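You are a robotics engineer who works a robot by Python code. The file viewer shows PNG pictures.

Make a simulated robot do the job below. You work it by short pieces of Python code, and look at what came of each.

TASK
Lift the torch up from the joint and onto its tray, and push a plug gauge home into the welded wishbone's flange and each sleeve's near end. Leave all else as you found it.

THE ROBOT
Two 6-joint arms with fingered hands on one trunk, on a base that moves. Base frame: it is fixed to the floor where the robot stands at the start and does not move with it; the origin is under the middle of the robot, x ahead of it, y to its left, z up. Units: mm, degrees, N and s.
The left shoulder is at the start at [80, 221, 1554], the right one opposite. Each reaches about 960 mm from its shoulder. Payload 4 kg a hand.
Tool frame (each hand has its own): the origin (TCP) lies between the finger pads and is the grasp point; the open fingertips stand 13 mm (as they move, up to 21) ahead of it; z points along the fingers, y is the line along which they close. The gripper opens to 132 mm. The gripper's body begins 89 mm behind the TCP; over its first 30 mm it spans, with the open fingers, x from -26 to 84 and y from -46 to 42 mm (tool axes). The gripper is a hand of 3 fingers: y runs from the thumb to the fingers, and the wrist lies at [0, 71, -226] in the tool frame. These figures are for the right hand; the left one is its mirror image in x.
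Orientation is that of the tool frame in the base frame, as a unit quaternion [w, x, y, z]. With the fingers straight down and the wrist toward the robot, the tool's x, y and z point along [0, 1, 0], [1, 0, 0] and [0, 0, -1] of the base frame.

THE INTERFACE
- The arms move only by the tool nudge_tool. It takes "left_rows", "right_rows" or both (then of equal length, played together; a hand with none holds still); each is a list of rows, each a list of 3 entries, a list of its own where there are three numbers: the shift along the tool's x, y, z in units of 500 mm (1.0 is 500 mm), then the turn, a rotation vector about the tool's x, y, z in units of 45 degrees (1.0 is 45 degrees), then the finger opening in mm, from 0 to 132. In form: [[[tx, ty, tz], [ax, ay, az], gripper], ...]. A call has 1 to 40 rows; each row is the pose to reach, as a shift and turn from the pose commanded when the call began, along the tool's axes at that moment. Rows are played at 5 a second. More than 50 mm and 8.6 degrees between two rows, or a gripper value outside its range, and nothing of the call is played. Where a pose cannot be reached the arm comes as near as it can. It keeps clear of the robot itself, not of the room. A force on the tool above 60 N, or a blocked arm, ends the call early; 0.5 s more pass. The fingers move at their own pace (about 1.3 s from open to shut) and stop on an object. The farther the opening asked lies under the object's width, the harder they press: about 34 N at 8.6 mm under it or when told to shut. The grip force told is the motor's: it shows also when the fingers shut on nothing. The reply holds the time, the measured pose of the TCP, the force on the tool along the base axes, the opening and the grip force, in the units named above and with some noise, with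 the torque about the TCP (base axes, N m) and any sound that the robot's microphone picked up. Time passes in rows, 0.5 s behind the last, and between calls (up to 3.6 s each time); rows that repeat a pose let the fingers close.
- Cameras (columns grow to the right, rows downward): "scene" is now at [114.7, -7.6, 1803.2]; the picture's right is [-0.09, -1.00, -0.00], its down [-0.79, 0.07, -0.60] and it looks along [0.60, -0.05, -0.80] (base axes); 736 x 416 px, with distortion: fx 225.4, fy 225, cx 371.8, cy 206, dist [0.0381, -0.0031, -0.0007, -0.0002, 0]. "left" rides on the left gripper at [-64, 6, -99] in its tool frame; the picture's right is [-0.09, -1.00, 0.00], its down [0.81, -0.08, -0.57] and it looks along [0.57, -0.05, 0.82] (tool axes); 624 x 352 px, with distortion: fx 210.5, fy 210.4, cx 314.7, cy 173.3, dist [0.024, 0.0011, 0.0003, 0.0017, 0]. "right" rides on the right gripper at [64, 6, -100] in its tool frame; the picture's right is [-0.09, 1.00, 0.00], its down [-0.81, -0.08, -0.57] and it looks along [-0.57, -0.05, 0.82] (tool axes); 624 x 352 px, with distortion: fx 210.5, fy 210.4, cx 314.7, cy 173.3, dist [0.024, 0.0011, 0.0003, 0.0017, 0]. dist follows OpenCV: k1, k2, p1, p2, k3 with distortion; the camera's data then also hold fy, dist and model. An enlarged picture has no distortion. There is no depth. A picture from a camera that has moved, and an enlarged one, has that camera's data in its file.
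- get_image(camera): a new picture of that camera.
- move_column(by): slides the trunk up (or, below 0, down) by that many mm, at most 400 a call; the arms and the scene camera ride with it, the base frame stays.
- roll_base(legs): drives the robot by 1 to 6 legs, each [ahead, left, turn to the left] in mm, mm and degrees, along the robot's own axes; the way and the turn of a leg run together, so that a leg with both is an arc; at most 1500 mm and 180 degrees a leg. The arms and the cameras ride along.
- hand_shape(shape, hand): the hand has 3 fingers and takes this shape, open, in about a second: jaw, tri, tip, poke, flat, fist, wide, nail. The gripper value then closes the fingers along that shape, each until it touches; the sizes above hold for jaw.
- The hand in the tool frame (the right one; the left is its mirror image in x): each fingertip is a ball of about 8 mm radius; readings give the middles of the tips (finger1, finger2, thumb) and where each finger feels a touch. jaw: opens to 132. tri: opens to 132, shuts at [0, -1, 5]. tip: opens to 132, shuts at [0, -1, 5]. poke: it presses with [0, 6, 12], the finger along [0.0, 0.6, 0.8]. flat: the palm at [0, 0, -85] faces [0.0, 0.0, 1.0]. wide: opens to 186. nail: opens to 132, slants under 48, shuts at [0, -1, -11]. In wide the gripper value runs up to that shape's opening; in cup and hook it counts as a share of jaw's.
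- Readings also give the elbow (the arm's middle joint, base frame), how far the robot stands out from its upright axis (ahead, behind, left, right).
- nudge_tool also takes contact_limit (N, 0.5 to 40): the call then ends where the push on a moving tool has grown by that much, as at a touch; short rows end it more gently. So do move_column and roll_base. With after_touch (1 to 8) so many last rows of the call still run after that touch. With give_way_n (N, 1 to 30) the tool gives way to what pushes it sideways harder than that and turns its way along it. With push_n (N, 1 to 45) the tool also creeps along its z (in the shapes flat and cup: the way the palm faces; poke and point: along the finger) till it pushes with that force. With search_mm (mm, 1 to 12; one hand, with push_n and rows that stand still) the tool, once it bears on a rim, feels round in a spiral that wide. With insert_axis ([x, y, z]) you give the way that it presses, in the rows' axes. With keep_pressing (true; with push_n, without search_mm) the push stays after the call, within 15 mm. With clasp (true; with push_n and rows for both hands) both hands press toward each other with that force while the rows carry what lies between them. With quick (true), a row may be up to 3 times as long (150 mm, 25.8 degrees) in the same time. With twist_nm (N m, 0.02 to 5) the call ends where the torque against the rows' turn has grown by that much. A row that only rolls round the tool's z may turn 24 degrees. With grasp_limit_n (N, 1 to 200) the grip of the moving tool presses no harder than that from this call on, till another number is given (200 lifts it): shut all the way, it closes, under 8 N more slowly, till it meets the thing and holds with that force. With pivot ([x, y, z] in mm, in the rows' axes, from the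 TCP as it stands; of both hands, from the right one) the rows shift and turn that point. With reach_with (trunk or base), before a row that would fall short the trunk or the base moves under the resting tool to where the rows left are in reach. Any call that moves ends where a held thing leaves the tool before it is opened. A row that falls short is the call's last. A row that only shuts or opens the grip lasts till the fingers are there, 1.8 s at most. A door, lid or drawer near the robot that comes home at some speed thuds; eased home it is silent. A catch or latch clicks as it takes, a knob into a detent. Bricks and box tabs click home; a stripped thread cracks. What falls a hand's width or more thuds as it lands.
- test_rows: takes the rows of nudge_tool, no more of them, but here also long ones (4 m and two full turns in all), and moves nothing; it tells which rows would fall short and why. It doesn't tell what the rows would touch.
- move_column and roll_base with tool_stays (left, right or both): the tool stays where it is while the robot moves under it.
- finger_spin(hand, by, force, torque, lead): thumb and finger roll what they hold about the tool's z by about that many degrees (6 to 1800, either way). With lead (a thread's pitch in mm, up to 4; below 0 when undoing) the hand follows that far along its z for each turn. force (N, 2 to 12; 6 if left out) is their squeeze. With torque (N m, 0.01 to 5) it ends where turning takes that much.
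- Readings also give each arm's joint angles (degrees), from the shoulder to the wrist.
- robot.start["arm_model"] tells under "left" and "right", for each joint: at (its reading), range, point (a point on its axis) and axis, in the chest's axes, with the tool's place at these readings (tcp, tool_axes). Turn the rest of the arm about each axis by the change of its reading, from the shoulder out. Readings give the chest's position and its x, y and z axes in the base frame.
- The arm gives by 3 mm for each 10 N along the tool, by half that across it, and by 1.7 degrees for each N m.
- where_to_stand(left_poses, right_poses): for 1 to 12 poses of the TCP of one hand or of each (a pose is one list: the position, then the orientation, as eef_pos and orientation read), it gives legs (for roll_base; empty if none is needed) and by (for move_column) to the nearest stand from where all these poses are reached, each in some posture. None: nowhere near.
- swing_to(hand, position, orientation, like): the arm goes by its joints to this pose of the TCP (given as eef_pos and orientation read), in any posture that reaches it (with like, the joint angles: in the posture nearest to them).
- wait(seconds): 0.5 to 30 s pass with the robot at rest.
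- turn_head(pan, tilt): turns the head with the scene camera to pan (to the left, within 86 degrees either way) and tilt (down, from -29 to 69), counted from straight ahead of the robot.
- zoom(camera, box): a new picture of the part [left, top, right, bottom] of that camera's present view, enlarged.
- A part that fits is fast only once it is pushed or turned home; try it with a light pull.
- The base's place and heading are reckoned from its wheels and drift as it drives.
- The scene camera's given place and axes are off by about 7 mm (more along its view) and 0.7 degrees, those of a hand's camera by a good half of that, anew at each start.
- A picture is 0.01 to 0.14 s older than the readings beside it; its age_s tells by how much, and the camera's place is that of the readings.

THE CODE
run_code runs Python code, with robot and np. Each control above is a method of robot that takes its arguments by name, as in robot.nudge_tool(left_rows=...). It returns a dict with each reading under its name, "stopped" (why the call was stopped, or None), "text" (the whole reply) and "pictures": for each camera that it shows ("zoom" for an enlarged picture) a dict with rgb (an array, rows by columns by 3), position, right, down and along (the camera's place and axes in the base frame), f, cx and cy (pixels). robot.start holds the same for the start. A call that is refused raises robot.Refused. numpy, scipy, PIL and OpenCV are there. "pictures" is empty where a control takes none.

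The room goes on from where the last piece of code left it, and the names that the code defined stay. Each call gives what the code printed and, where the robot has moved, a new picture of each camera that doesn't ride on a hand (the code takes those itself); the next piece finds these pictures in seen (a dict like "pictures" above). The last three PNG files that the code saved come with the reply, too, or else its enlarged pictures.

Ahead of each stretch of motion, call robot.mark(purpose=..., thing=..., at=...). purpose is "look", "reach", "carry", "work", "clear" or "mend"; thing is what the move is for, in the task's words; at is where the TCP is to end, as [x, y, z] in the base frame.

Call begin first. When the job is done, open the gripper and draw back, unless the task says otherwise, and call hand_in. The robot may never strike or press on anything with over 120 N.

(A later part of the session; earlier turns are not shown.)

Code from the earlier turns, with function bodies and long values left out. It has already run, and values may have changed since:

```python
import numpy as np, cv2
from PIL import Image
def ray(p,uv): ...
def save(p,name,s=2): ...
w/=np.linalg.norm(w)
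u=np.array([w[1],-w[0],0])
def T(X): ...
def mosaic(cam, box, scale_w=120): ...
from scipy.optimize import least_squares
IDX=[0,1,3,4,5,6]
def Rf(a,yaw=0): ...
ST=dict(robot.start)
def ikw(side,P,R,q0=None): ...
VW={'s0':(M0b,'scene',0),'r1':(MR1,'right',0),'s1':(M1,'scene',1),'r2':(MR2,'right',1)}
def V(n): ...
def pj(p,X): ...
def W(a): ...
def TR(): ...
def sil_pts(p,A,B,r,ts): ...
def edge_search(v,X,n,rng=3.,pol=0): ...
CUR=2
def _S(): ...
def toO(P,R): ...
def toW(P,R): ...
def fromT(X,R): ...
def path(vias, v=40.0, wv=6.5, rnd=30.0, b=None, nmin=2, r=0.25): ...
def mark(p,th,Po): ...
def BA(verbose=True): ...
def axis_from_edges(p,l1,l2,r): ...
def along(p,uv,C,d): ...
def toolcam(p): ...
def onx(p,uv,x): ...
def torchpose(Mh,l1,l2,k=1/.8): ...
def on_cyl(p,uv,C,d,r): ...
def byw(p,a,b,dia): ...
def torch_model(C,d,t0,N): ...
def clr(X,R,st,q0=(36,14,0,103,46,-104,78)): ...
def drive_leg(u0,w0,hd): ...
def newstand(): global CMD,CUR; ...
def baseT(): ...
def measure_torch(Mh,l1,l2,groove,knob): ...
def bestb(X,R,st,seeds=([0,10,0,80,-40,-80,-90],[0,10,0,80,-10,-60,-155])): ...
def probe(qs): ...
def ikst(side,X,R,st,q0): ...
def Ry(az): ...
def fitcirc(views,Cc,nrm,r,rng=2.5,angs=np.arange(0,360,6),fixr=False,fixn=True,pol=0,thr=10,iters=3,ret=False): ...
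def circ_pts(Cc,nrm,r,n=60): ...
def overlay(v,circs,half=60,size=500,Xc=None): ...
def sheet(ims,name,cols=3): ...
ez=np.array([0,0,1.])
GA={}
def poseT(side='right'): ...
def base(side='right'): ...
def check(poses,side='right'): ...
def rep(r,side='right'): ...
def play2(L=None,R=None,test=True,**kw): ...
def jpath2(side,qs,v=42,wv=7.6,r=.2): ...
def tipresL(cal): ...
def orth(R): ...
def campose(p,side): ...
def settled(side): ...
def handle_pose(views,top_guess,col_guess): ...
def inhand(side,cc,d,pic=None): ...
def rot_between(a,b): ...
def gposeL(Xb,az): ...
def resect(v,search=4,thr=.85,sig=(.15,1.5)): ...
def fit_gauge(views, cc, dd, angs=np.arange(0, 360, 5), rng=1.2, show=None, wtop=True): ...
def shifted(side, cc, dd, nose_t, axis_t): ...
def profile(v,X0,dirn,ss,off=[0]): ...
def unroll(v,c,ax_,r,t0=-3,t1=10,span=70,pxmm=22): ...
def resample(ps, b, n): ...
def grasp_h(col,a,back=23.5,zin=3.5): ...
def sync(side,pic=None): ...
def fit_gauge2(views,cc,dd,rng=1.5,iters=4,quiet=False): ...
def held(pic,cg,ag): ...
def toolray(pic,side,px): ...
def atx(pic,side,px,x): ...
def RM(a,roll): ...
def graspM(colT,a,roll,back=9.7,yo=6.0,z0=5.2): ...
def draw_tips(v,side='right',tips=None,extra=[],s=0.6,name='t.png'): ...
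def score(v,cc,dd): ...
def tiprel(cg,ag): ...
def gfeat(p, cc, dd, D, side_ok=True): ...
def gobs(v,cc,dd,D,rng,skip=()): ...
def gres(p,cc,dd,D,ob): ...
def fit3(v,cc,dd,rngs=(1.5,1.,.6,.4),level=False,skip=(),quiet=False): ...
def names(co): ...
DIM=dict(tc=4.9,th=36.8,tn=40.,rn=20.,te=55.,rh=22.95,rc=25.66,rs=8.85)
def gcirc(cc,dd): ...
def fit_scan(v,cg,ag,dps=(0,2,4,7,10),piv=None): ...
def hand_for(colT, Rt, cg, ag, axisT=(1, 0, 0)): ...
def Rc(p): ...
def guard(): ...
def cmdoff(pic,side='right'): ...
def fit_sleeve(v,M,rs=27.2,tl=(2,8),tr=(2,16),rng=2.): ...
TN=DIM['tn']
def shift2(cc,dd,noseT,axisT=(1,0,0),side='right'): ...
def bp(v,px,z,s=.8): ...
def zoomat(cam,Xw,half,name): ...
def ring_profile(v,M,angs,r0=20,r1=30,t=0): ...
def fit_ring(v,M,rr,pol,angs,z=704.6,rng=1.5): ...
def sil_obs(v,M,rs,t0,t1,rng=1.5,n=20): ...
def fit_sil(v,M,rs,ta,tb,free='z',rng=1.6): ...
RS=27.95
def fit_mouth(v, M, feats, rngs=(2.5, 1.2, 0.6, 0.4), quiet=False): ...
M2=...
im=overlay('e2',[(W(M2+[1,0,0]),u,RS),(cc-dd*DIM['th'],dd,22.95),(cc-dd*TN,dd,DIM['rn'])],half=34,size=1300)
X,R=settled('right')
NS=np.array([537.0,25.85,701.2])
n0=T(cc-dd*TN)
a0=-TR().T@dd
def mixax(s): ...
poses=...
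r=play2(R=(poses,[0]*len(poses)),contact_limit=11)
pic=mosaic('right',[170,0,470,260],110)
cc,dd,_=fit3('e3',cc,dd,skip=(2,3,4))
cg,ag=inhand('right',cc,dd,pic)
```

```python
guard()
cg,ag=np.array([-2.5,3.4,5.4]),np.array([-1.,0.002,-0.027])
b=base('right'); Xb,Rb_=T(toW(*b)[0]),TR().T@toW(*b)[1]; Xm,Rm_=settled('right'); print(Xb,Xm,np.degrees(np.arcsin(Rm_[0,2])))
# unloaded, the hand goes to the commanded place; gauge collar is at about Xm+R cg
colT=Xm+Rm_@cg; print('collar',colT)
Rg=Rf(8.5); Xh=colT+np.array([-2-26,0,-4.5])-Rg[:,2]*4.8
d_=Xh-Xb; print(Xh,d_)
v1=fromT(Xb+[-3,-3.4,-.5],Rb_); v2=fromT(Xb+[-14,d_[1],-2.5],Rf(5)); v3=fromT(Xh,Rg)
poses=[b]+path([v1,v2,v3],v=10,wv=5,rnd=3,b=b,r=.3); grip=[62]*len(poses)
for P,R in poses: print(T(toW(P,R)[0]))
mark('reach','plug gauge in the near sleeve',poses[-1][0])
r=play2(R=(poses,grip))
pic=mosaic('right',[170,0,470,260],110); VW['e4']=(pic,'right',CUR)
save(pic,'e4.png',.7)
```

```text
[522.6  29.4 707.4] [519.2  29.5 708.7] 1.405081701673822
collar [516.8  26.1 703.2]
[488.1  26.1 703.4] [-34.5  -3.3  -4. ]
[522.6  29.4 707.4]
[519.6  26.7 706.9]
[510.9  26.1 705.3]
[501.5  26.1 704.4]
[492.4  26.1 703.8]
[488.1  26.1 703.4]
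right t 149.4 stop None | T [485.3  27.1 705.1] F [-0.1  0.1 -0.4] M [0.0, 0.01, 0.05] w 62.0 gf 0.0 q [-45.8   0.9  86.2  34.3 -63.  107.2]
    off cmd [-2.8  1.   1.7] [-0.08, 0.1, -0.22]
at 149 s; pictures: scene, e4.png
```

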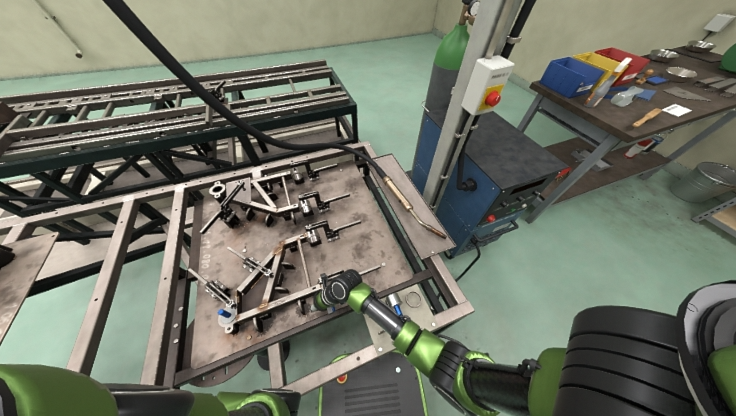

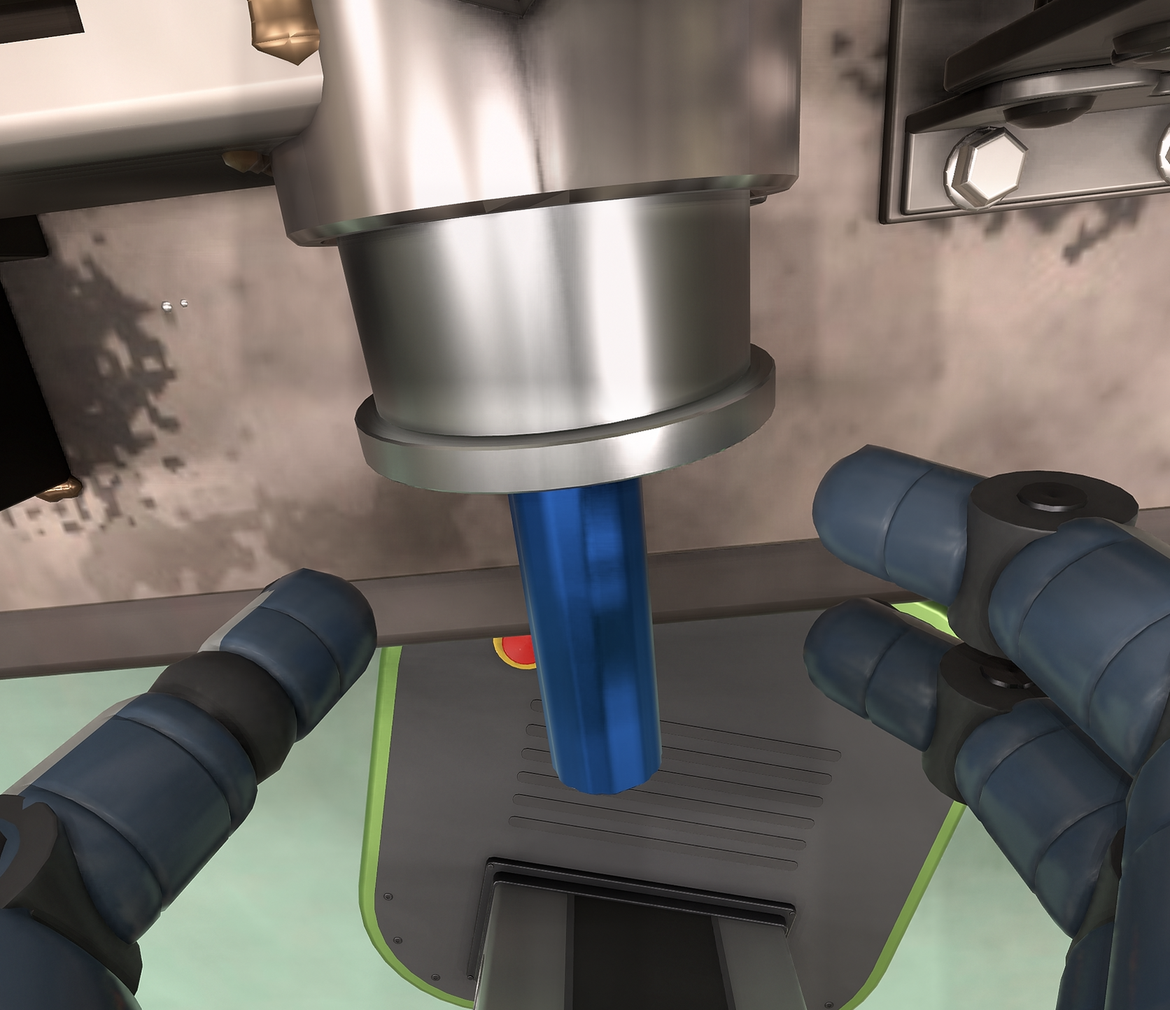

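```python
guard()
M4=fit_mouth('e4',[534.3,26.5,702],[('sil','L',2,7),('sil','R',2,16),('arc',1,RS,15,70),('arc',1,RS,-70,-15)],rngs=(2.5,1.2,.6,.4))
def fit_in(v,M,depths,pitches,skip=(2,3,4,6)):
    res=[]
    for dep in depths:
        for pt in pitches:
            a_=np.array([np.cos(np.radians(pt)),0,np.sin(np.radians(pt))]); c_0=W(M+np.array([0,0,-.4])-a_*(TN-dep))
            try: res.append(fit3(v,c_0,-TR()@a_,rngs=(1.5,1.,.6,.4),skip=skip,quiet=True))
            except Exception as e: pass
    print([a[2] for a in res]); c2,d2,_=max(res,key=lambda a:a[2]); return fit3(v,c2,d2,rngs=(.4,),skip=skip)[:2]
cc,dd=fit_in('e4',M4,(13,15,17,19),(2,5))
cg,ag=inhand('right',cc,dd,VW['e4'][0]); print('nose - mouth',T(cc-dd*TN)-M4)
draw_tips('e4',extra=gcirc(cc,dd)+[(W(M4+[1,0,0]),u,RS)],s=.7)
```

```text
e4 mouth [534.3, 26.81, 701.17] inl by feature [12, 12, 8, 8]
[64, 75, 79, 77, 78, 99, 50, 76]
e4 collar [513.02, 26.42, 698.76] yaw 0.97 pitch 5.71 nose [552.82, 27.1, 702.74] inl 97 / 116
collar in tool [27.  -0.4  8.4] axis in tool [-0.999, 0.02, -0.049] tilt T (deg u,w) [-84.2, -1.0]
nose - mouth [17.2  0.3  1.4]
at 149 s; pictures: t.png
```

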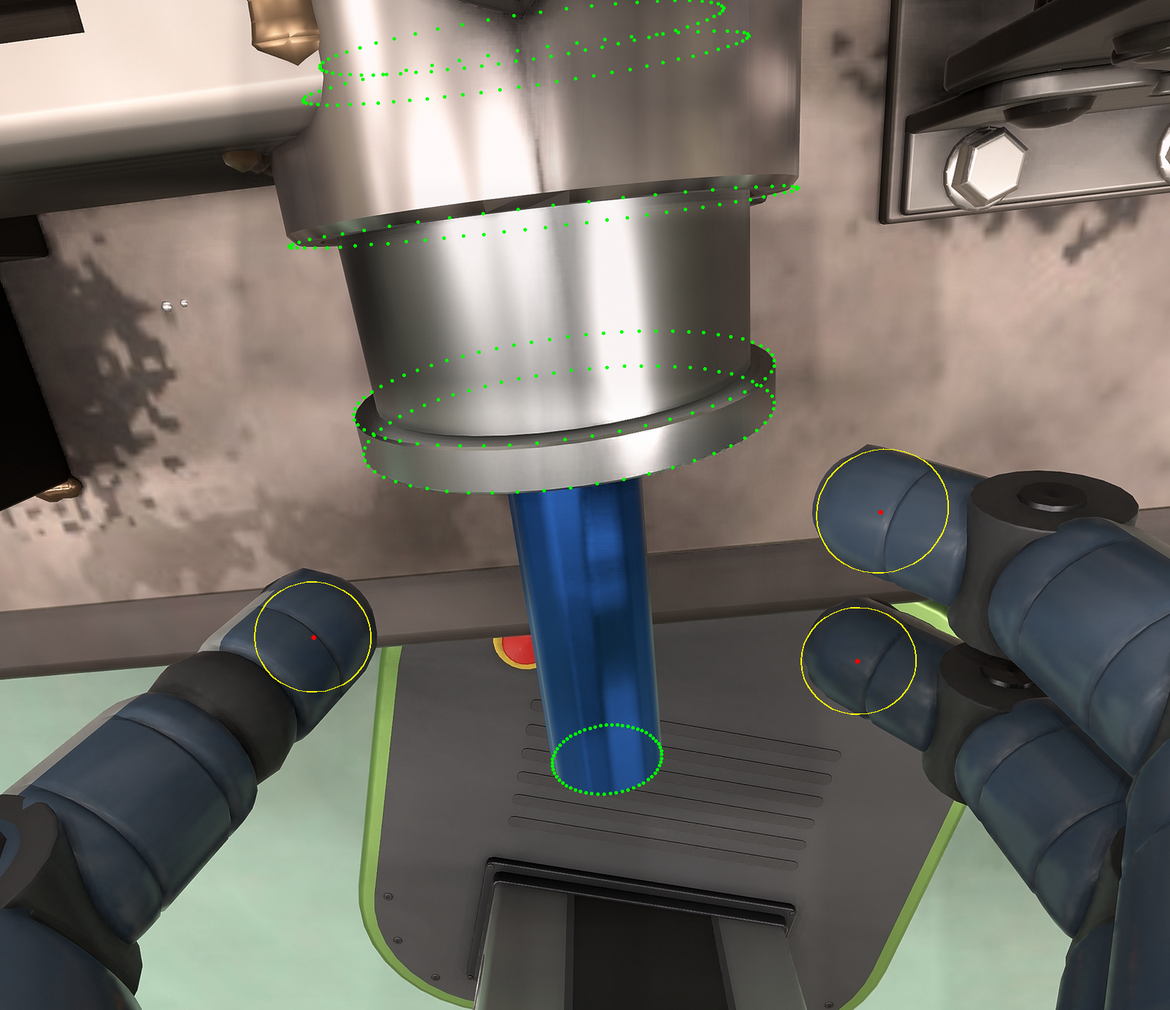

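```python
guard()
def push_rows(cc,dd,M,pic,z_to=4.8,over=5.):
    # close on the handle of a gauge that hangs in a bore, level it and push; all as shifts of the commanded pose
    Pm,Rm=toW(*campose(pic,'right')); cg=Rm.T@(cc-Pm); ag=Rm.T@dd; at0=cg+ag*(-cg[0]/ag[0])
    sh=Rm@np.array([0,at0[1],at0[2]-z_to]); print('centre by',TR().T@sh)
    Pb,Rb=toW(*base('right')); Pg=Pb+sh; nose=cc-dd*TN; n0=T(nose); a0=-TR().T@dd
    def ps(noseT,ax):
        Rd=rot_between(dd,-TR()@(ax/np.linalg.norm(ax))); return toO(W(noseT)+Rd@(Pg-nose),Rd@Rb)
    dep=n0[0]-M[0]; e=np.array([1.,0,0]); lv=M+np.array([dep+2.5,0,-.2]); home=TN-DIM['tc']
    poses=[toO(Pg,Rb)]*3+[ps((n0+lv)/2,(a0+e)/2),ps(lv,e)]+[ps(M+np.array([x_,0,-.2]),e) for x_ in np.linspace(dep+2.5,home+over,6)[1:]]
    return poses,[26,0]+[0]*(len(poses)-2)
poses,grip=push_rows(cc,dd,M4,VW['e4'][0])
for P,R in poses: print(T(toW(P,R)[0]),'%.1f'%np.degrees(np.arcsin((TR().T@toW(P,R)[1])[0,2])))
mark('work','plug gauge into the near sleeve',poses[-1][0])
r=play2(R=(poses,grip),contact_limit=14)
print(ST['right_fingertips'],r.get('right_touch'))
pic=mosaic('right',[170,0,470,260],110); VW['e5']=(pic,'right',CUR)
save(pic,'e5.png',.7)
```

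```text
centre by [ 0.3 -0.1 -2.3]
[488.4  26.  701.2] 8.5
[488.4  26.  701.2] 8.5
[488.4  26.  701.2] 8.5
[489.7  26.4 703.5] 5.6
[491.1  26.8 705.8] 2.8
[494.9  26.8 705.8] 2.8
[498.7  26.8 705.8] 2.8
[502.5  26.8 705.8] 2.8
[506.3  26.8 705.8] 2.8
[510.2  26.8 705.8] 2.8
right t 153.3 stop None | T [505.7  28.  707.2] F [-8.5  2.9  0.2] M [0.03, 0.06, -0.07] w 14.1 gf 33.9 q [-43.2   6.8  79.9  36.4 -68.2 108.5]
    off cmd [-4.5  1.1  1.4] [-0.22, 0.35, 0.15]
    {'right_touch': [[10.9, 11.1, 4.9], [-12.7, 11.4, 5.2], [-0.6, -6.9, 3.2]]}
[[12.0, 15.8, 4.7], [-11.8, 16.8, 4.1], [-0.3, -12.2, 2.9]] [[10.9, 11.1, 4.9], [-12.7, 11.4, 5.2], [-0.6, -6.9, 3.2]]
at 153 s; pictures: scene, e5.png
```

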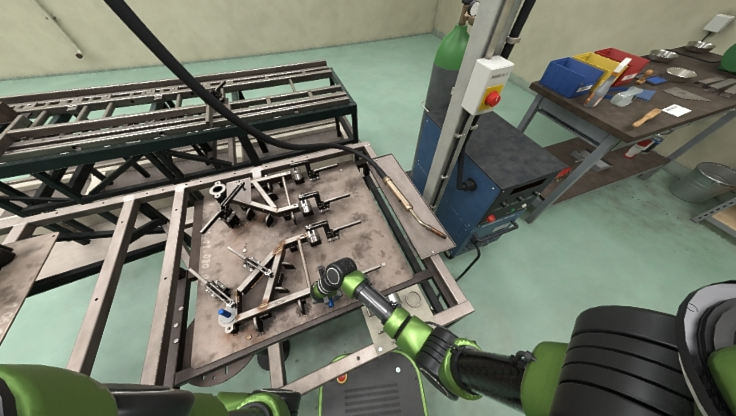

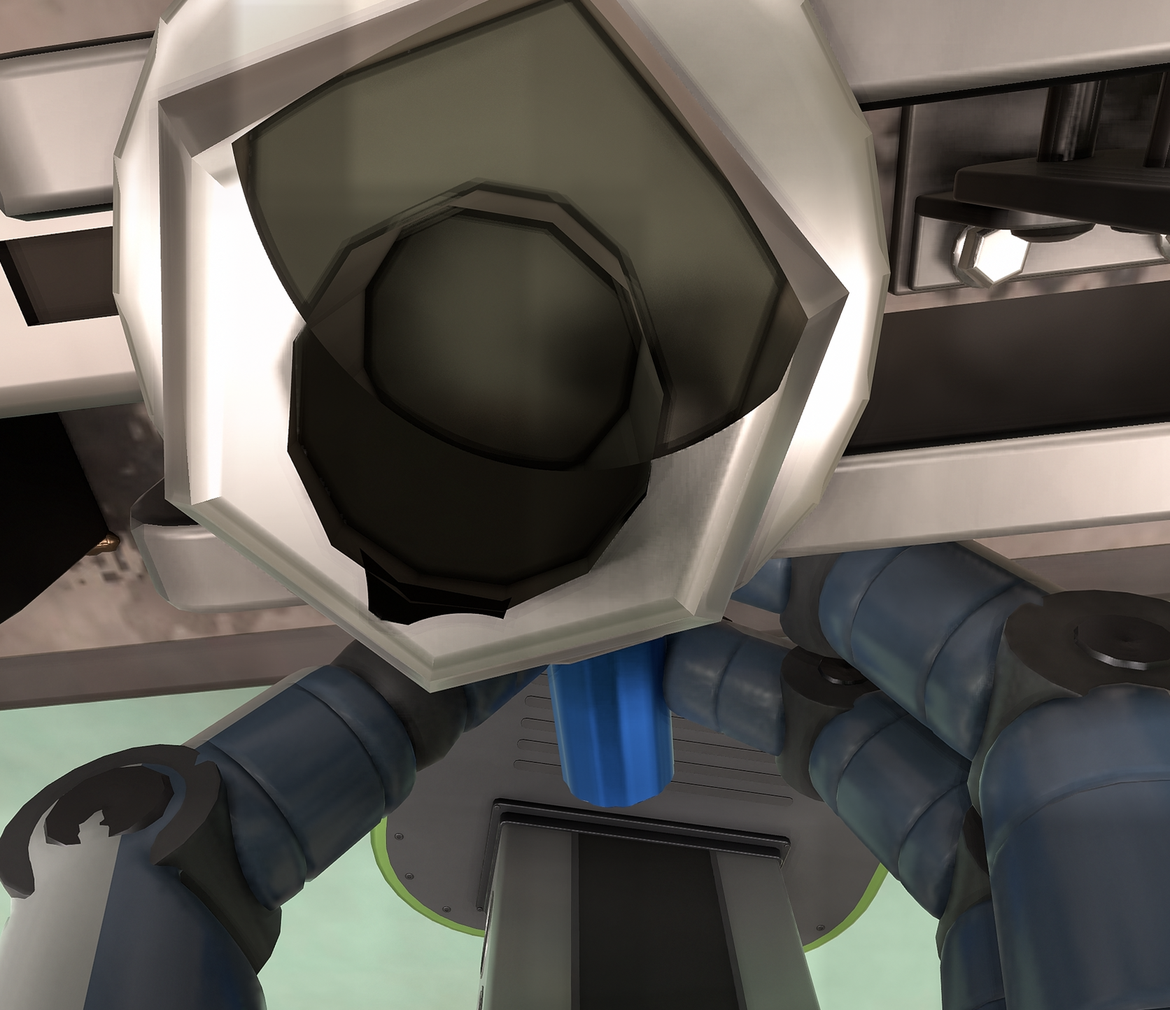

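```python
guard()
print('weld',bp('e4',(82,487),644,.7),bp('e5',(119,542),644,.7))
print('clamp base corner',bp('e4',(880,222),646,.7),bp('e5',(888,293),646,.7))
print('bolt',bp('e4',(994,165),655,.7),bp('e5',(998,257),655,.7))
print('handle end',bp('e5',(616,806),701.2+7.0,.7), 'home would be',534.3-DIM['tc']-DIM['te'])
p=V('e5'); 
for uu in (527,529.4,532,535):
    c_1=W(np.array([uu-DIM['te'],27.2,701.])); q=pj(p,circ_pts(c_1,u,DIM['rs'],n=90)); print(uu,q[:,1].max()*.7,q[:,0].mean()*.7)
```

```text
weld [500.0, 126.3, 644.0] [500.8, 126.4, 644.0]
clamp base corner [531.1, -28.2, 646.0] [532.1, -28.0, 646.0]
bolt [537.3, -42.5, 655.0] [537.2, -42.2, 655.0]
handle end [474.2, 27.3, 708.2] home would be 474.1208946646582
527 825.7260865383371 616.8070123860911
529.4 814.082462688054 615.6150695512623
532 801.2004494750873 614.2978331391456
535 785.9782033563372 612.743295665857
at 153 s; pictures: none, as the robot has not moved
```

```python
guard()
im1=overlay('r6',[(W(np.array([uu,78,708.])),u,8.) for uu in (680,720,760,785)],half=90,size=700,Xc=W(np.array([740,60,708.])))
im2=overlay('s_sl',[(W(np.array([uu,78,708.])),u,8.) for uu in (680,720,760,785)],half=90,size=700,Xc=W(np.array([740,60,708.])))
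sh=Image.new('RGB',(1400,700)); sh.paste(im1,(0,0)); sh.paste(im2,(700,0)); sh.save('o.png')
def fit_rod(views,x0,t0,t1):
    x=np.array(x0,float)
    for rng in (5,3,1.5,.8):
        ob=[]
        for v in views:
            for X,n in sil_pts(V(v),W([t0,x[0],x[1]]),W([t1,x[0],x[1]]),x[2],np.linspace(0,1,25)):
                e=edge_search(v,X,n,rng)
                if e and e[1]>2: ob.append(ray(V(v),e[0]))
        O=np.array([o[0] for o in ob]); Dv=np.array([o[1] for o in ob]); nn=np.cross(Dv,u); nn/=np.linalg.norm(nn,axis=1)[:,None]
        s_=least_squares(lambda x:np.abs(((O-W([t0,x[0],x[1]]))*nn).sum(1))-x[2],x,loss='cauchy',f_scale=.3); x=s_.x
    print('rod',np.round(x,2).tolist(),(np.abs(s_.fun)<.3).sum(),len(s_.fun)); return x
ROD=fit_rod(['r6','s_sl'],[78,708,8],680,770)
```

```text
rod [83.5, 694.91, 8.82] 65 82
at 153 s; pictures: o.png
```

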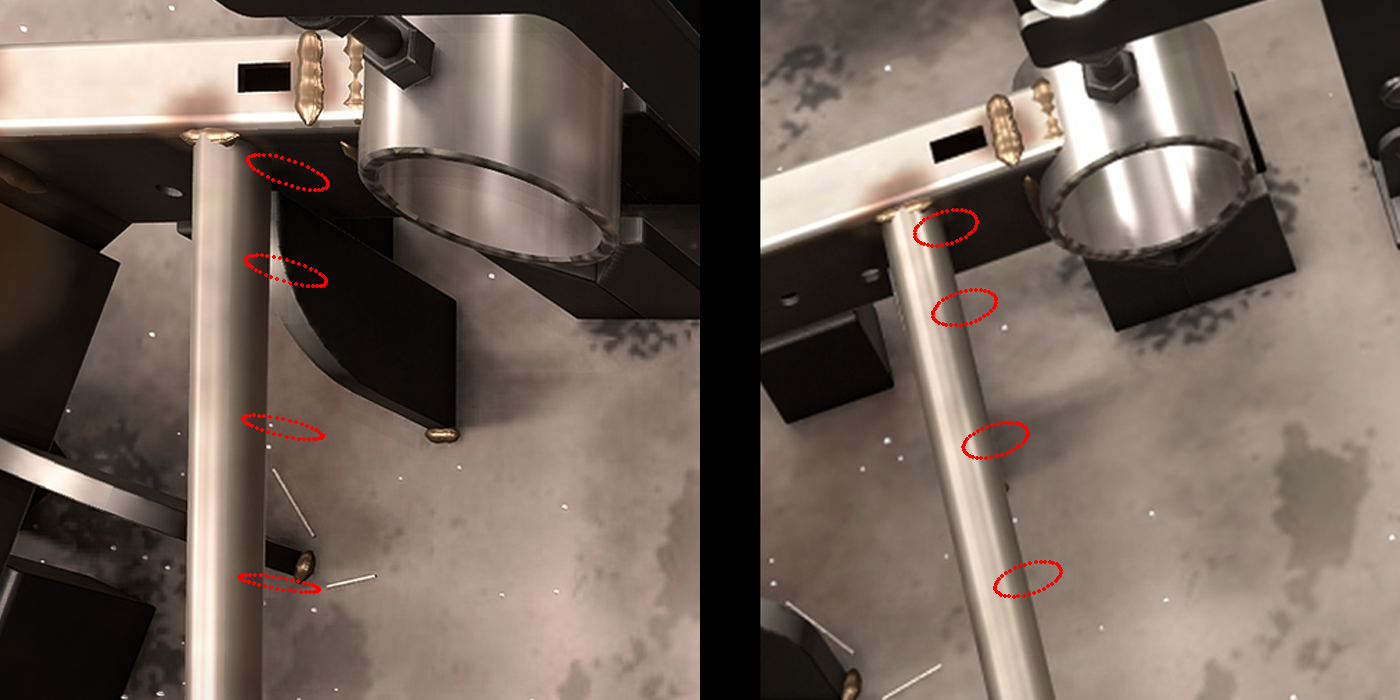

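```python
ROD=fit_rod(['r6','s_sl'],[88.5,709,7.3],680,770)
def tri2(pa,pb):
    (o1,d1_),(o2,d2_)=pa,pb; A_=np.c_[d1_,-d2_]; s=np.linalg.lstsq(A_,o2-o1,rcond=None)[0]; return T((o1+d1_*s[0]+o2+d2_*s[1])/2)
def sheetray(v,px,half=90,size=700,Xc=W(np.array([740,60,708.]))):
    p=V(v); c=pj(p,Xc)[0]; hp=half*p['f']/((Xc-p['position'])@p['along']); return ray(p,c-hp+np.array(px)*2*hp/size)
for nm,px in [('gusset foot',(443,435))]:
    o,dv=sheetray('r6',px); print(nm,T(o+dv*(645-o[2])/dv[2]))
o,dv=sheetray('r6',(443,435)); gw=T(o+dv*(645-o[2])/dv[2])[1]
for px in [(275,200),(277,280),(320,360),(457,300)]:
    o,dv=sheetray('r6',px); To=T(o); dT=TR().T@dv; print(px,To+dT*(gw-To[1])/dT[1])
im1=overlay('r6',[(W(np.array([uu,ROD[0],ROD[1]])),u,ROD[2]) for uu in (680,720,760,785)],half=90,size=700,Xc=W(np.array([740,60,708.])))
im2=overlay('s_sl',[(W(np.array([uu,ROD[0],ROD[1]])),u,ROD[2]) for uu in (680,720,760,785)],half=90,size=700,Xc=W(np.array([740,60,708.])))
sh=Image.new('RGB',(1400,700)); sh.paste(im1,(0,0)); sh.paste(im2,(700,0)); sh.save('o.png')
```

```text
rod [90.52, 710.97, 7.54] 72 92
gusset foot [741.9  87.4 645. ]
(275, 200) [781.3  87.4 702.2]
(277, 280) [761.1  87.4 701.1]
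(320, 360) [746.   87.4 687.8]
(457, 300) [784.3  87.4 640.9]
at 153 s; pictures: o.png
```

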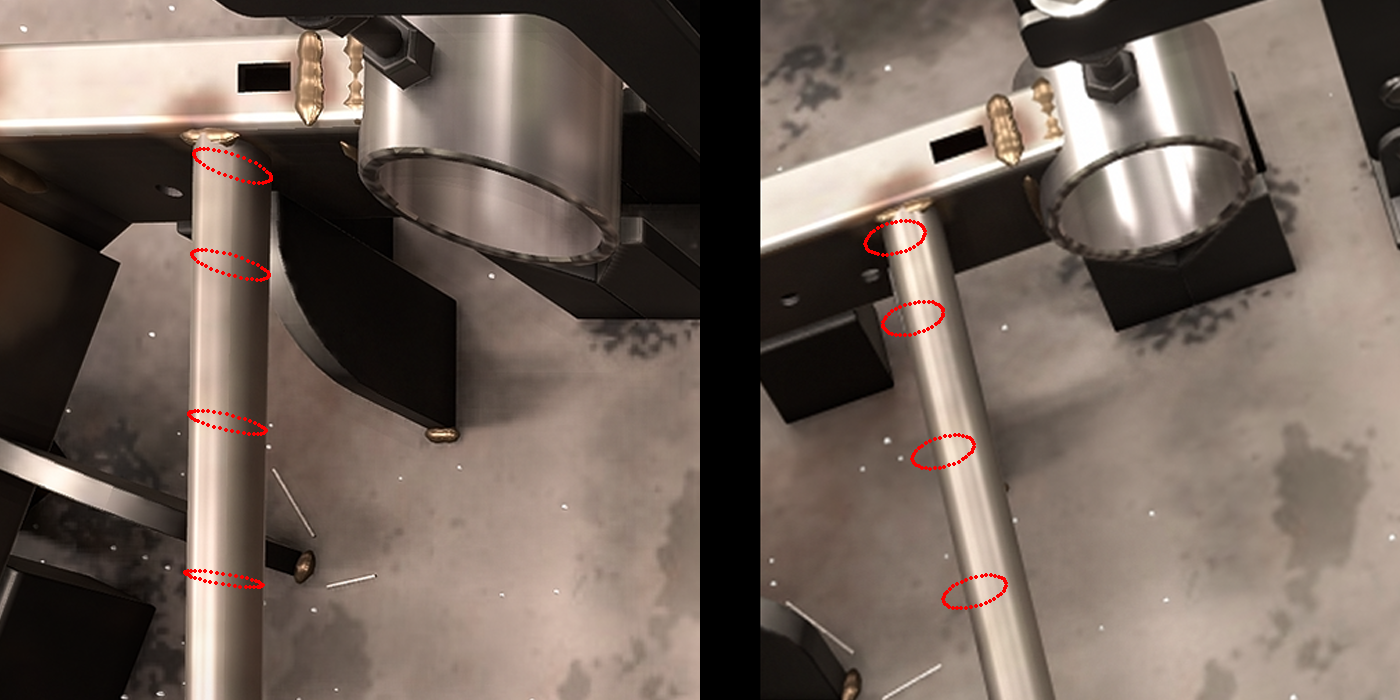

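```python
guard()
print('V-block front-left top corner of g2',tri2(ray(V('d3'),np.array([722,160])/.6),ray(V('d9'),np.array([720,236])/.6)), tri2(ray(V('d3'),np.array([722,160])/.6),ray(V('d5'),np.array([672,168])/.6)))
print('g1 block left top edge',bp('d9',(318,308),748,.6),bp('d9',(318,308),756,.6))
for v in ('d3','d5','d9'): fit3(v,GA['g2'][2]+u*.8,-u.copy(),level=True,rngs=(2,1.2,.6,.4),skip=(5,7))
q0=np.array(ST['right_joint angles'])
def graspN(colT,a,roll,ahead=1.8,yo=-2.8,z0=5.2):
    R=RM(a,roll); return np.array(colT)+np.array([ahead,0,0])+R[:,1]*yo-R[:,2]*z0,R
for roll in (0,10,15):
    X,R=graspN(T(GA['g2'][2]),5,roll); q,e=ikw('right',*fromT(X,R),q0=q0); print(roll,X,q[IDX],e)
print(ST['chest position'])
```

```text
V-block front-left top corner of g2 [ 408.5 -189.8  711. ] [ 411.3 -164.9  747.6]
g1 block left top edge [412.3, -89.0, 748.0] [413.6, -88.7, 756.0]
d3 collar [376.72, -185.48, 764.79] yaw -0.19 pitch 0.00 nose [416.72, -185.62, 764.79] inl 89 / 105
d5 collar [376.6, -186.56, 763.55] yaw -0.08 pitch 0.00 nose [416.6, -186.62, 763.55] inl 153 / 168
d9 collar [377.91, -186.53, 764.27] yaw 0.05 pitch 0.00 nose [417.91, -186.5, 764.27] inl 121 / 134
0 [ 377.  -184.6  769.4] [-10.6 -21.1 117.2  40.5 -94.5  86.5] 4.2401849542154944e-13
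10 [ 377.  -183.7  768.9] [-20.3 -21.2 118.6  29.8 -90.7  94. ] 1.1676460351243276e-11
15 [ 377.  -183.3  768.5] [-25.1 -20.8 118.6  24.2 -89.7  98.1] 5.746530022867003e-13
[846.3, 168.4, 1358.0]
at 153 s; pictures: none, as the robot has not moved
```

```python
bt=baseT(); print(bt)
FS=np.array([778.8,26.4,702.2])
cgN,agN=np.array([-2.0,3.4,4.8]),np.array([-0.995,0,-0.102])
for h in (1260,1240,1225,1210):
    out=[]
    for uu,zz in ((FS[0]-54,FS[2]),(FS[0]-17,FS[2])):
        X,R=hand_for([uu,FS[1],zz],RM(5,-13),cgN,agN); out.append(ikst('right',X,R,(bt[0],bt[1],bt[2],h),q0))
    X,R=hand_for([FS[0]-5,FS[1],FS[2]],RM(3,-13),np.array([26,0,5.]),np.array([-1,0,-.05])); out.append(ikst('right',X,R,(bt[0],bt[1],bt[2],h),q0))
    print(h,out)
```

```text
(np.float64(105.6), np.float64(1.3), np.float64(-15.9), 1358.0)
1260 [(29, [-30, 38, 44, 54, -70, 89]), (-2, [-29, 55, 12, 59, -62, 74]), (1, [-29, 53, 16, 58, -66, 78])]
1240 [(35, [-30, 37, 50, 52, -73, 92]), (12, [-29, 49, 27, 56, -67, 83]), (16, [-29, 47, 31, 55, -71, 86])]
1225 [(38, [-30, 37, 53, 52, -75, 95]), (19, [-29, 47, 34, 54, -70, 87]), (22, [-29, 46, 37, 54, -73, 90])]
1210 [(39, [-30, 37, 56, 51, -76, 97]), (24, [-29, 46, 39, 53, -72, 90]), (26, [-29, 45, 41, 53, -75, 93])]
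at 153 s; pictures: none, as the robot has not moved
```

```python
guard()
off=np.array([-2.3,.4,1.3]); G2=np.array([376.3,-186.9,764.1])
Xg,Rg=graspN(G2,4.5,0); b=base('right'); Xb,Rb_=T(toW(*b)[0]),TR().T@toW(*b)[1]
vias=[fromT(Xb+[-6,0,12],Rb_),fromT(Xb+[-22,-4,70],Rf(5)),fromT(np.array([440,-60,835.]),Rf(5)),fromT(Xg-off+[2,2,68],Rg),fromT(Xg-off+[0,0,30],Rg),fromT(Xg-off,Rg)]
poses=[(b[0]+(fromT(Xb+[-2,0,0],Rb_)[0]-b[0]),b[1])]; poses+=path(vias,v=32,wv=6,rnd=25,b=poses[0],r=.27)
grip=[40]+[min(66,44+6*i) for i in range(len(poses)-1)]
check(poses,'right')
for P,R in poses: print(T(toW(P,R)[0])+off)
```

```text
rows 17 steps [30.8  0.9] ik err 0.0 min margin 13 [ -13.   -18.7  125.7   41.4 -101.7   95.8] last [-10.8 -20.4 116.4  40.5 -94.8  86.9]
[505.9  27.2 707.1]
[503.6  27.2 714. ]
[499.6  26.5 727.8]
[493.8  25.2 748.4]
[485.3  19.4 773.2]
[473.3   1.6 792.6]
[460.1 -21.  808.7]
[447.  -43.7 824.8]
[433.8 -68.2 834.9]
[420.7 -95.6 836.6]
[ 407.5 -123.4  836.8]
[ 394.3 -151.2  837. ]
[ 383.  -174.8  832.3]
[ 378.5 -183.3  812.4]
[ 377.8 -184.   790.9]
[ 377.7 -184.1  776.5]
[ 377.7 -184.1  769.3]
at 153 s; pictures: none, as the robot has not moved
```

```python
mark('reach','plug gauge for the far sleeve',poses[-1][0])
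r=play2(R=(poses,grip))
pic=mosaic('right',[170,0,470,260],110); VW['f1']=(pic,'right',CUR)
res=[fit3('f1',W(G2+[du,dw,0]),-u.copy(),level=True,rngs=(2,1.2,.6,.4),quiet=True) for du in (-1.5,0,1.5) for dw in (-1,1)]
cc,dd,_=max(res,key=lambda a:a[2]); cc,dd,_=fit3('f1',cc,dd,rngs=(.4,)); cg,ag=inhand('right',cc,dd,pic); tiprel(cg,ag)
draw_tips('f1',extra=gcirc(cc,dd))
z1=zoomat('scene',W(np.array([520,26.5,702.])),32,'zn'); save(z1,'z1.png',1.6)
```

```text
right t 157.2 stop None | T [ 376.7 -185.   771.6] F [ 0.5  0.2 -0.2] M [0.02, 0.01, 0.01] w 65.4 gf 0.0 q [-11.2 -21.7 118.3  40.3 -94.4  87.3]
    off cmd [-3.3 -0.5  3.6] [-0.06, -0.44, -0.13]
f1 collar [376.78, -186.97, 763.67] yaw -0.05 pitch -0.04 nose [416.78, -187.0, 763.64] inl 203 / 225
collar in tool [-1.6  2.5  7.1] axis in tool [-0.996, 0.002, -0.087] tilt T (deg u,w) [-89.9, 0.1]
  ahead of collar back 13.4 radial [ 0.4 38.4 -3.3] 38.5
  ahead of collar back -10.9 radial [ 0.2 38.6 -1.3] 38.7
  ahead of collar back 1.2 radial [  0.2 -44.9  -2.6] 45.0
at 157 s; pictures: scene, t.png, z1.png
```

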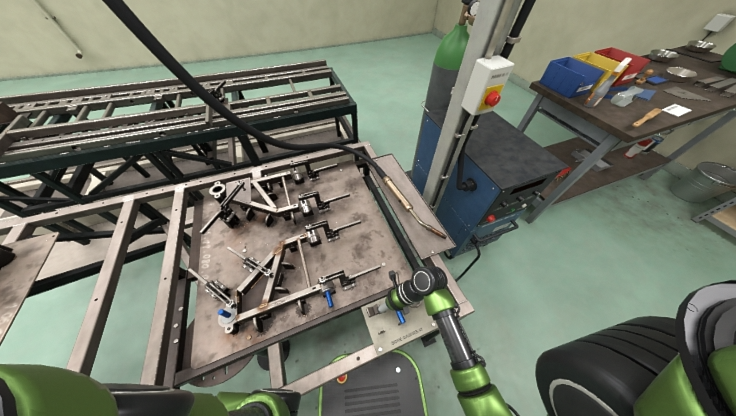

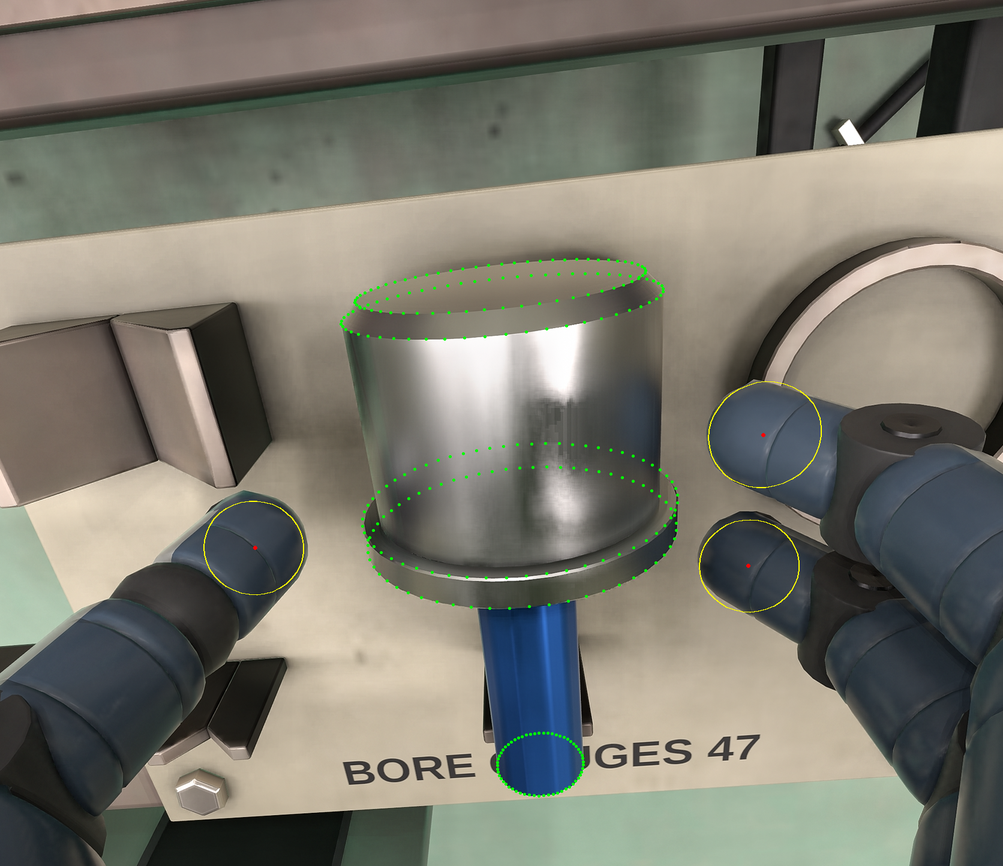

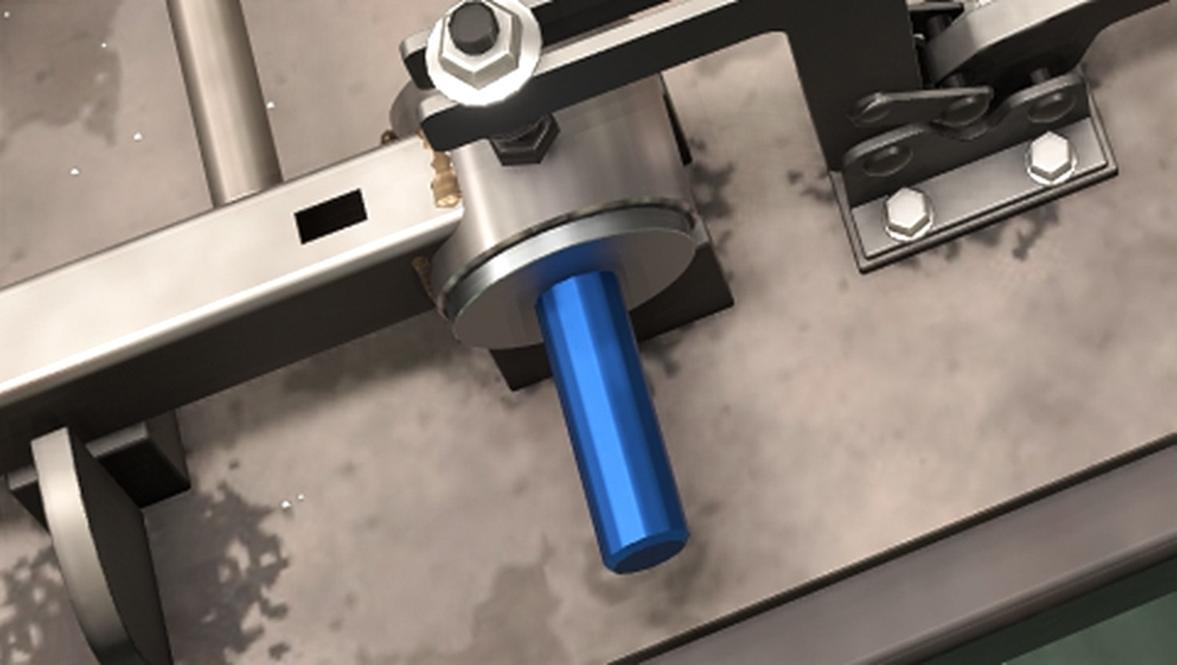

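```python
guard()
def seat(v,M0):
    M=np.array(M0,float); p=V(v)
    def circle_u(t_r,angs,pol,u0,wz,rng=1.6):
        out=[]
        for a in np.radians(angs):
            n=np.cos(a)*ez+np.sin(a)*w; X=W([u0,wz[0],wz[1]])+t_r*n; e=edge_search(v,X,u,rng,pol)
            if e:
                q=pj(p,np.array([X,X+u])); out.append(u0+((e[0]-q[0])@(q[1]-q[0]))/((q[1]-q[0])@(q[1]-q[0])))
        return np.median(out),np.std(out)
    M,_=fit_sil(v,M,RS,(2,5),(2,30),'w'); A_=np.linspace(-45,45,19)
    s1=circle_u(RS,A_,1,M[0]+1,M[1:]); print('sleeve chamfer edge u %.2f +-%.2f'%s1)
    c1=circle_u(DIM['rc'],A_,-1,s1[0]-1.5,(M[1],M[2]-.55)); print('collar front edge u %.2f +-%.2f'%c1)
    c2=circle_u(DIM['rc'],np.r_[np.linspace(-60,-25,8),np.linspace(20,60,10)],1,c1[0]-4.9,(M[1],M[2]-.55)); print('collar back edge u %.2f +-%.2f'%c2)
    print('gap by front edge %.2f, by back edge %.2f'%(s1[0]-1-c1[0],s1[0]-1-c2[0]-4.93))
    return M,s1[0]-1,c1[0],c2[0]
Mn,um,uf,ub=seat('zn',[534.5,26.5,702.2])
im=overlay('zn',[(W([um+1,Mn[1],Mn[2]]),u,RS),(W([um,Mn[1],Mn[2]-.55]),u,DIM['rc']),(W([um-4.93,Mn[1],Mn[2]-.55]),u,DIM['rc'])],half=36,size=1100); im.save('o.png')
```

```text
zn [534.5, 26.41, 702.2] r 28.21 inl L 8 R 13
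sleeve chamfer edge u 535.61 +-0.59
collar front edge u 534.64 +-0.07
collar back edge u 529.74 +-0.23
gap by front edge -0.03, by back edge -0.06
at 157 s; pictures: o.png
```

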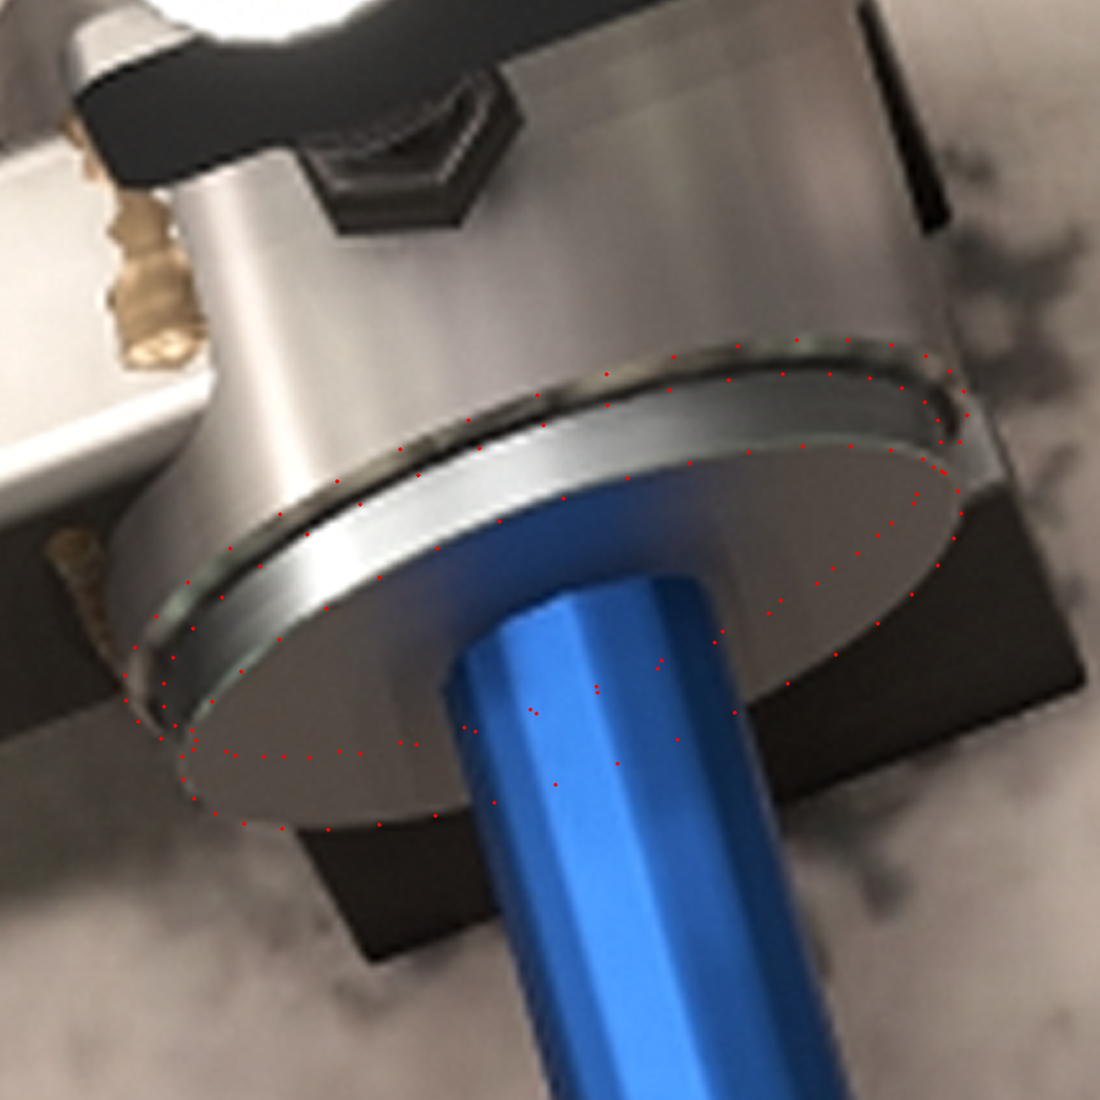

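```python
guard()
b=base('right'); tgt=(b[0]+b[1]@np.array([0.4,-0.3,2.1]),b[1])
mark('reach','plug gauge for the far sleeve',tgt[0])
r=play2(R=([tgt]*4,[58,0,0,0]),grasp_limit_n=5)
print(ST['right_fingertips'],r.get('right_touch'))
pic=mosaic('right',[170,0,470,260],110); VW['f2']=(pic,'right',CUR)
cc,dd,_=fit3('f2',cc,dd,rngs=(2,1.2,.6,.4)); cg,ag=inhand('right',cc,dd,pic); tiprel(cg,ag)
draw_tips('f2',extra=gcirc(cc,dd))
```

```text
right t 159.5 stop None | T [ 377.9 -184.4  769.7] F [ 1.1 -0.2  0. ] M [-0.0, -0.01, 0.02] w 38.0 gf 5.3 q [-11.2 -21.6 117.8  40.3 -94.1  87.1]
    off cmd [-2.7 -0.3  3.8] [-0.06, -0.44, -0.13]
    {'left_mean force': [-0.05, -0.21, 0.12], 'right_mean force': [-0.35, -0.27, -0.02], 'right_touch': [[12.2, 24.9, 6.3], [-12.3, 10.9, 5.9], [0.0, -23.7, 3.7]]}
[[12.5, 31.9, 5.9], [-12.0, 18.6, 6.2], [-0.2, -30.7, 3.8]] [[12.2, 24.9, 6.3], [-12.3, 10.9, 5.9], [0.0, -23.7, 3.7]]
f2 collar [376.83, -186.81, 763.63] yaw -0.03 pitch -0.06 nose [416.83, -186.83, 763.58] inl 199 / 225
collar in tool [-1.8  2.4  4.6] axis in tool [-0.996, 0.002, -0.087] tilt T (deg u,w) [-89.9, 0.0]
  ahead of collar back 14.3 radial [ 0.  29.5  0.1] 29.5
  ahead of collar back -10.1 radial [-0.2 16.2  2.5] 16.4
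  ahead of collar back 1.5 radial [  0.  -33.1  -0.9] 33.1
at 159 s; pictures: scene, t.png
```

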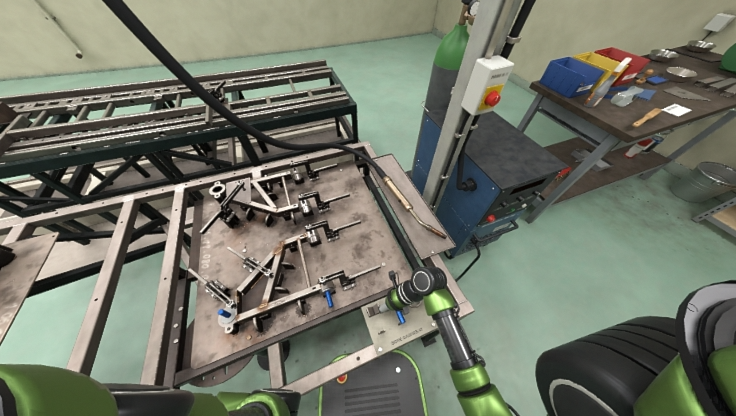

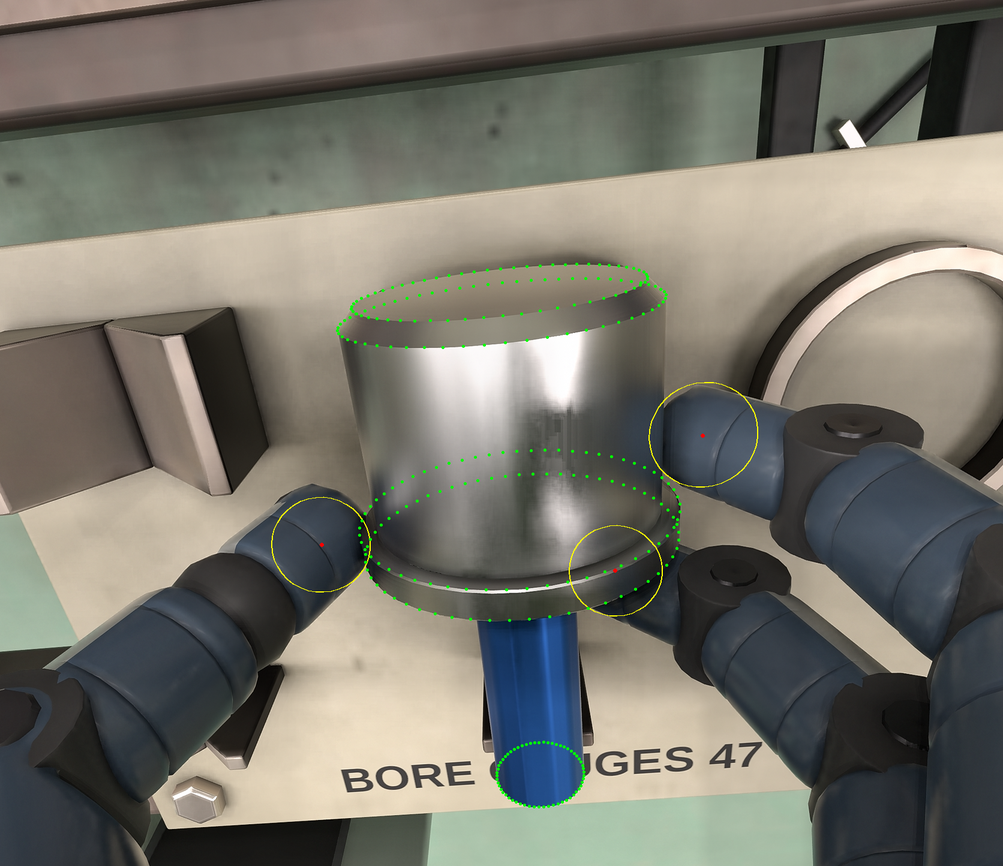

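```python
guard()
b=base('right'); off=cmdoff(pic); print(off)
agL=np.array([-0.995,0.002,-0.102])
FS=np.array([778.3,26.4,702.2])
way=[([377.5,-186,800],RM(5,0)),([430,-150,838],RM(5,-3)),([640,-15,845],RM(5,-11)),([FS[0]-TN-16,FS[1],841],RM(5,-13))]
vias=[]
for i,(c_T,Rt) in enumerate(way):
    X,R=hand_for(c_T,Rt,cg,agL); vias.append(fromT(X-off,R))
poses=path(vias,v=32,wv=5,rnd=25,b=b,r=.27)
check(poses,'right')
for P,R in poses:
    Pw,Rw=toW(P,R); print(T(Pw+Rw@cg)+off)
poses=[b]*4+poses
mark('carry','plug gauge for the far sleeve',fromT(hand_for([FS[0]-TN-16,FS[1],708],RM(5,-13),cg,agL)[0],np.eye(3))[0])
r=play2(R=(poses,[0]*len(poses)),grasp_limit_n=200)
pic=mosaic('right',[170,0,470,260],110); VW['f3']=(pic,'right',CUR)
cc,dd=fit_scan('f3',cg,ag,dps=(0,2,4)); cg,ag=inhand('right',cc,dd,pic); tiprel(cg,ag)
M3=fit_mouth('f3',FS,[('sil','L',2,7),('sil','R',2,8),('arc',1,RS,0,60),('arc',1,RS,-70,-15)],rngs=(3,1.5,.8,.5))
draw_tips('f3',extra=gcirc(cc,dd)+[(W(FS+[1,0,0]),u,RS)],s=.7)
```

```text
[-2.4 -0.2  2.4]
rows 18 steps [31.8  1.3] ik err 0.0 min margin 16 [-15.9 -13.3 121.3  43.3 -99.   98.4] last [-29.7  38.7  50.4  52.  -74.3  93.9]
[ 376.9 -186.6  770.7]
[ 377.5 -186.1  784.1]
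[ 383.8 -181.7  800.1]
[ 399.7 -170.8  816. ]
[ 422.3 -155.3  831.2]
[ 447.4 -138.8  838.4]
[ 474.2 -121.6  839.5]
[ 501.  -104.4  840.4]
[527.8 -87.1 841.2]
[554.6 -69.9 842.1]
[581.4 -52.7 843. ]
[608.2 -35.4 843.9]
[635.2 -18.6 844.6]
[663.   -3.6 843.9]
[687.    8.2 842.8]
[705.1  17.2 841.9]
[717.3  23.3 841.3]
[723.7  26.4 841. ]
right t 164.6 stop None | T [726.   28.4 845.8] F [ 0.2  1.  -5.8] M [0.02, 0.04, 0.02] w 37.5 gf 33.9 q [-30.   37.3  53.6  51.6 -75.2  95.4]
    off cmd [-1.3  0.5  2.1] [0.1, 0.24, 0.14]
    {'right_touch': [[11.9, 26.4, 5.6], [-12.2, 11.7, 5.0], [-0.1, -22.3, 3.4]]}
[204, 203, 203]
f3 collar [724.19, 26.54, 840.85] yaw 0.48 pitch -1.32 nose [764.18, 26.87, 839.93] inl 205 / 225
collar in tool [-1.7  3.1  4.2] axis in tool [-0.993, 0.003, -0.121] tilt T (deg u,w) [-88.6, -0.5]
  ahead of collar back 14.0 radial [ 0.2 28.1 -1.2] 28.1
  ahead of collar back -11.0 radial [-0.2 13.8  1.7] 13.9
  ahead of collar back 2.0 radial [  0.  -31.3  -0.9] 31.3
f3 mouth [778.38, 26.25, 703.67] inl by feature [11, 8, 5, 4]
at 165 s; pictures: scene, t.png
```

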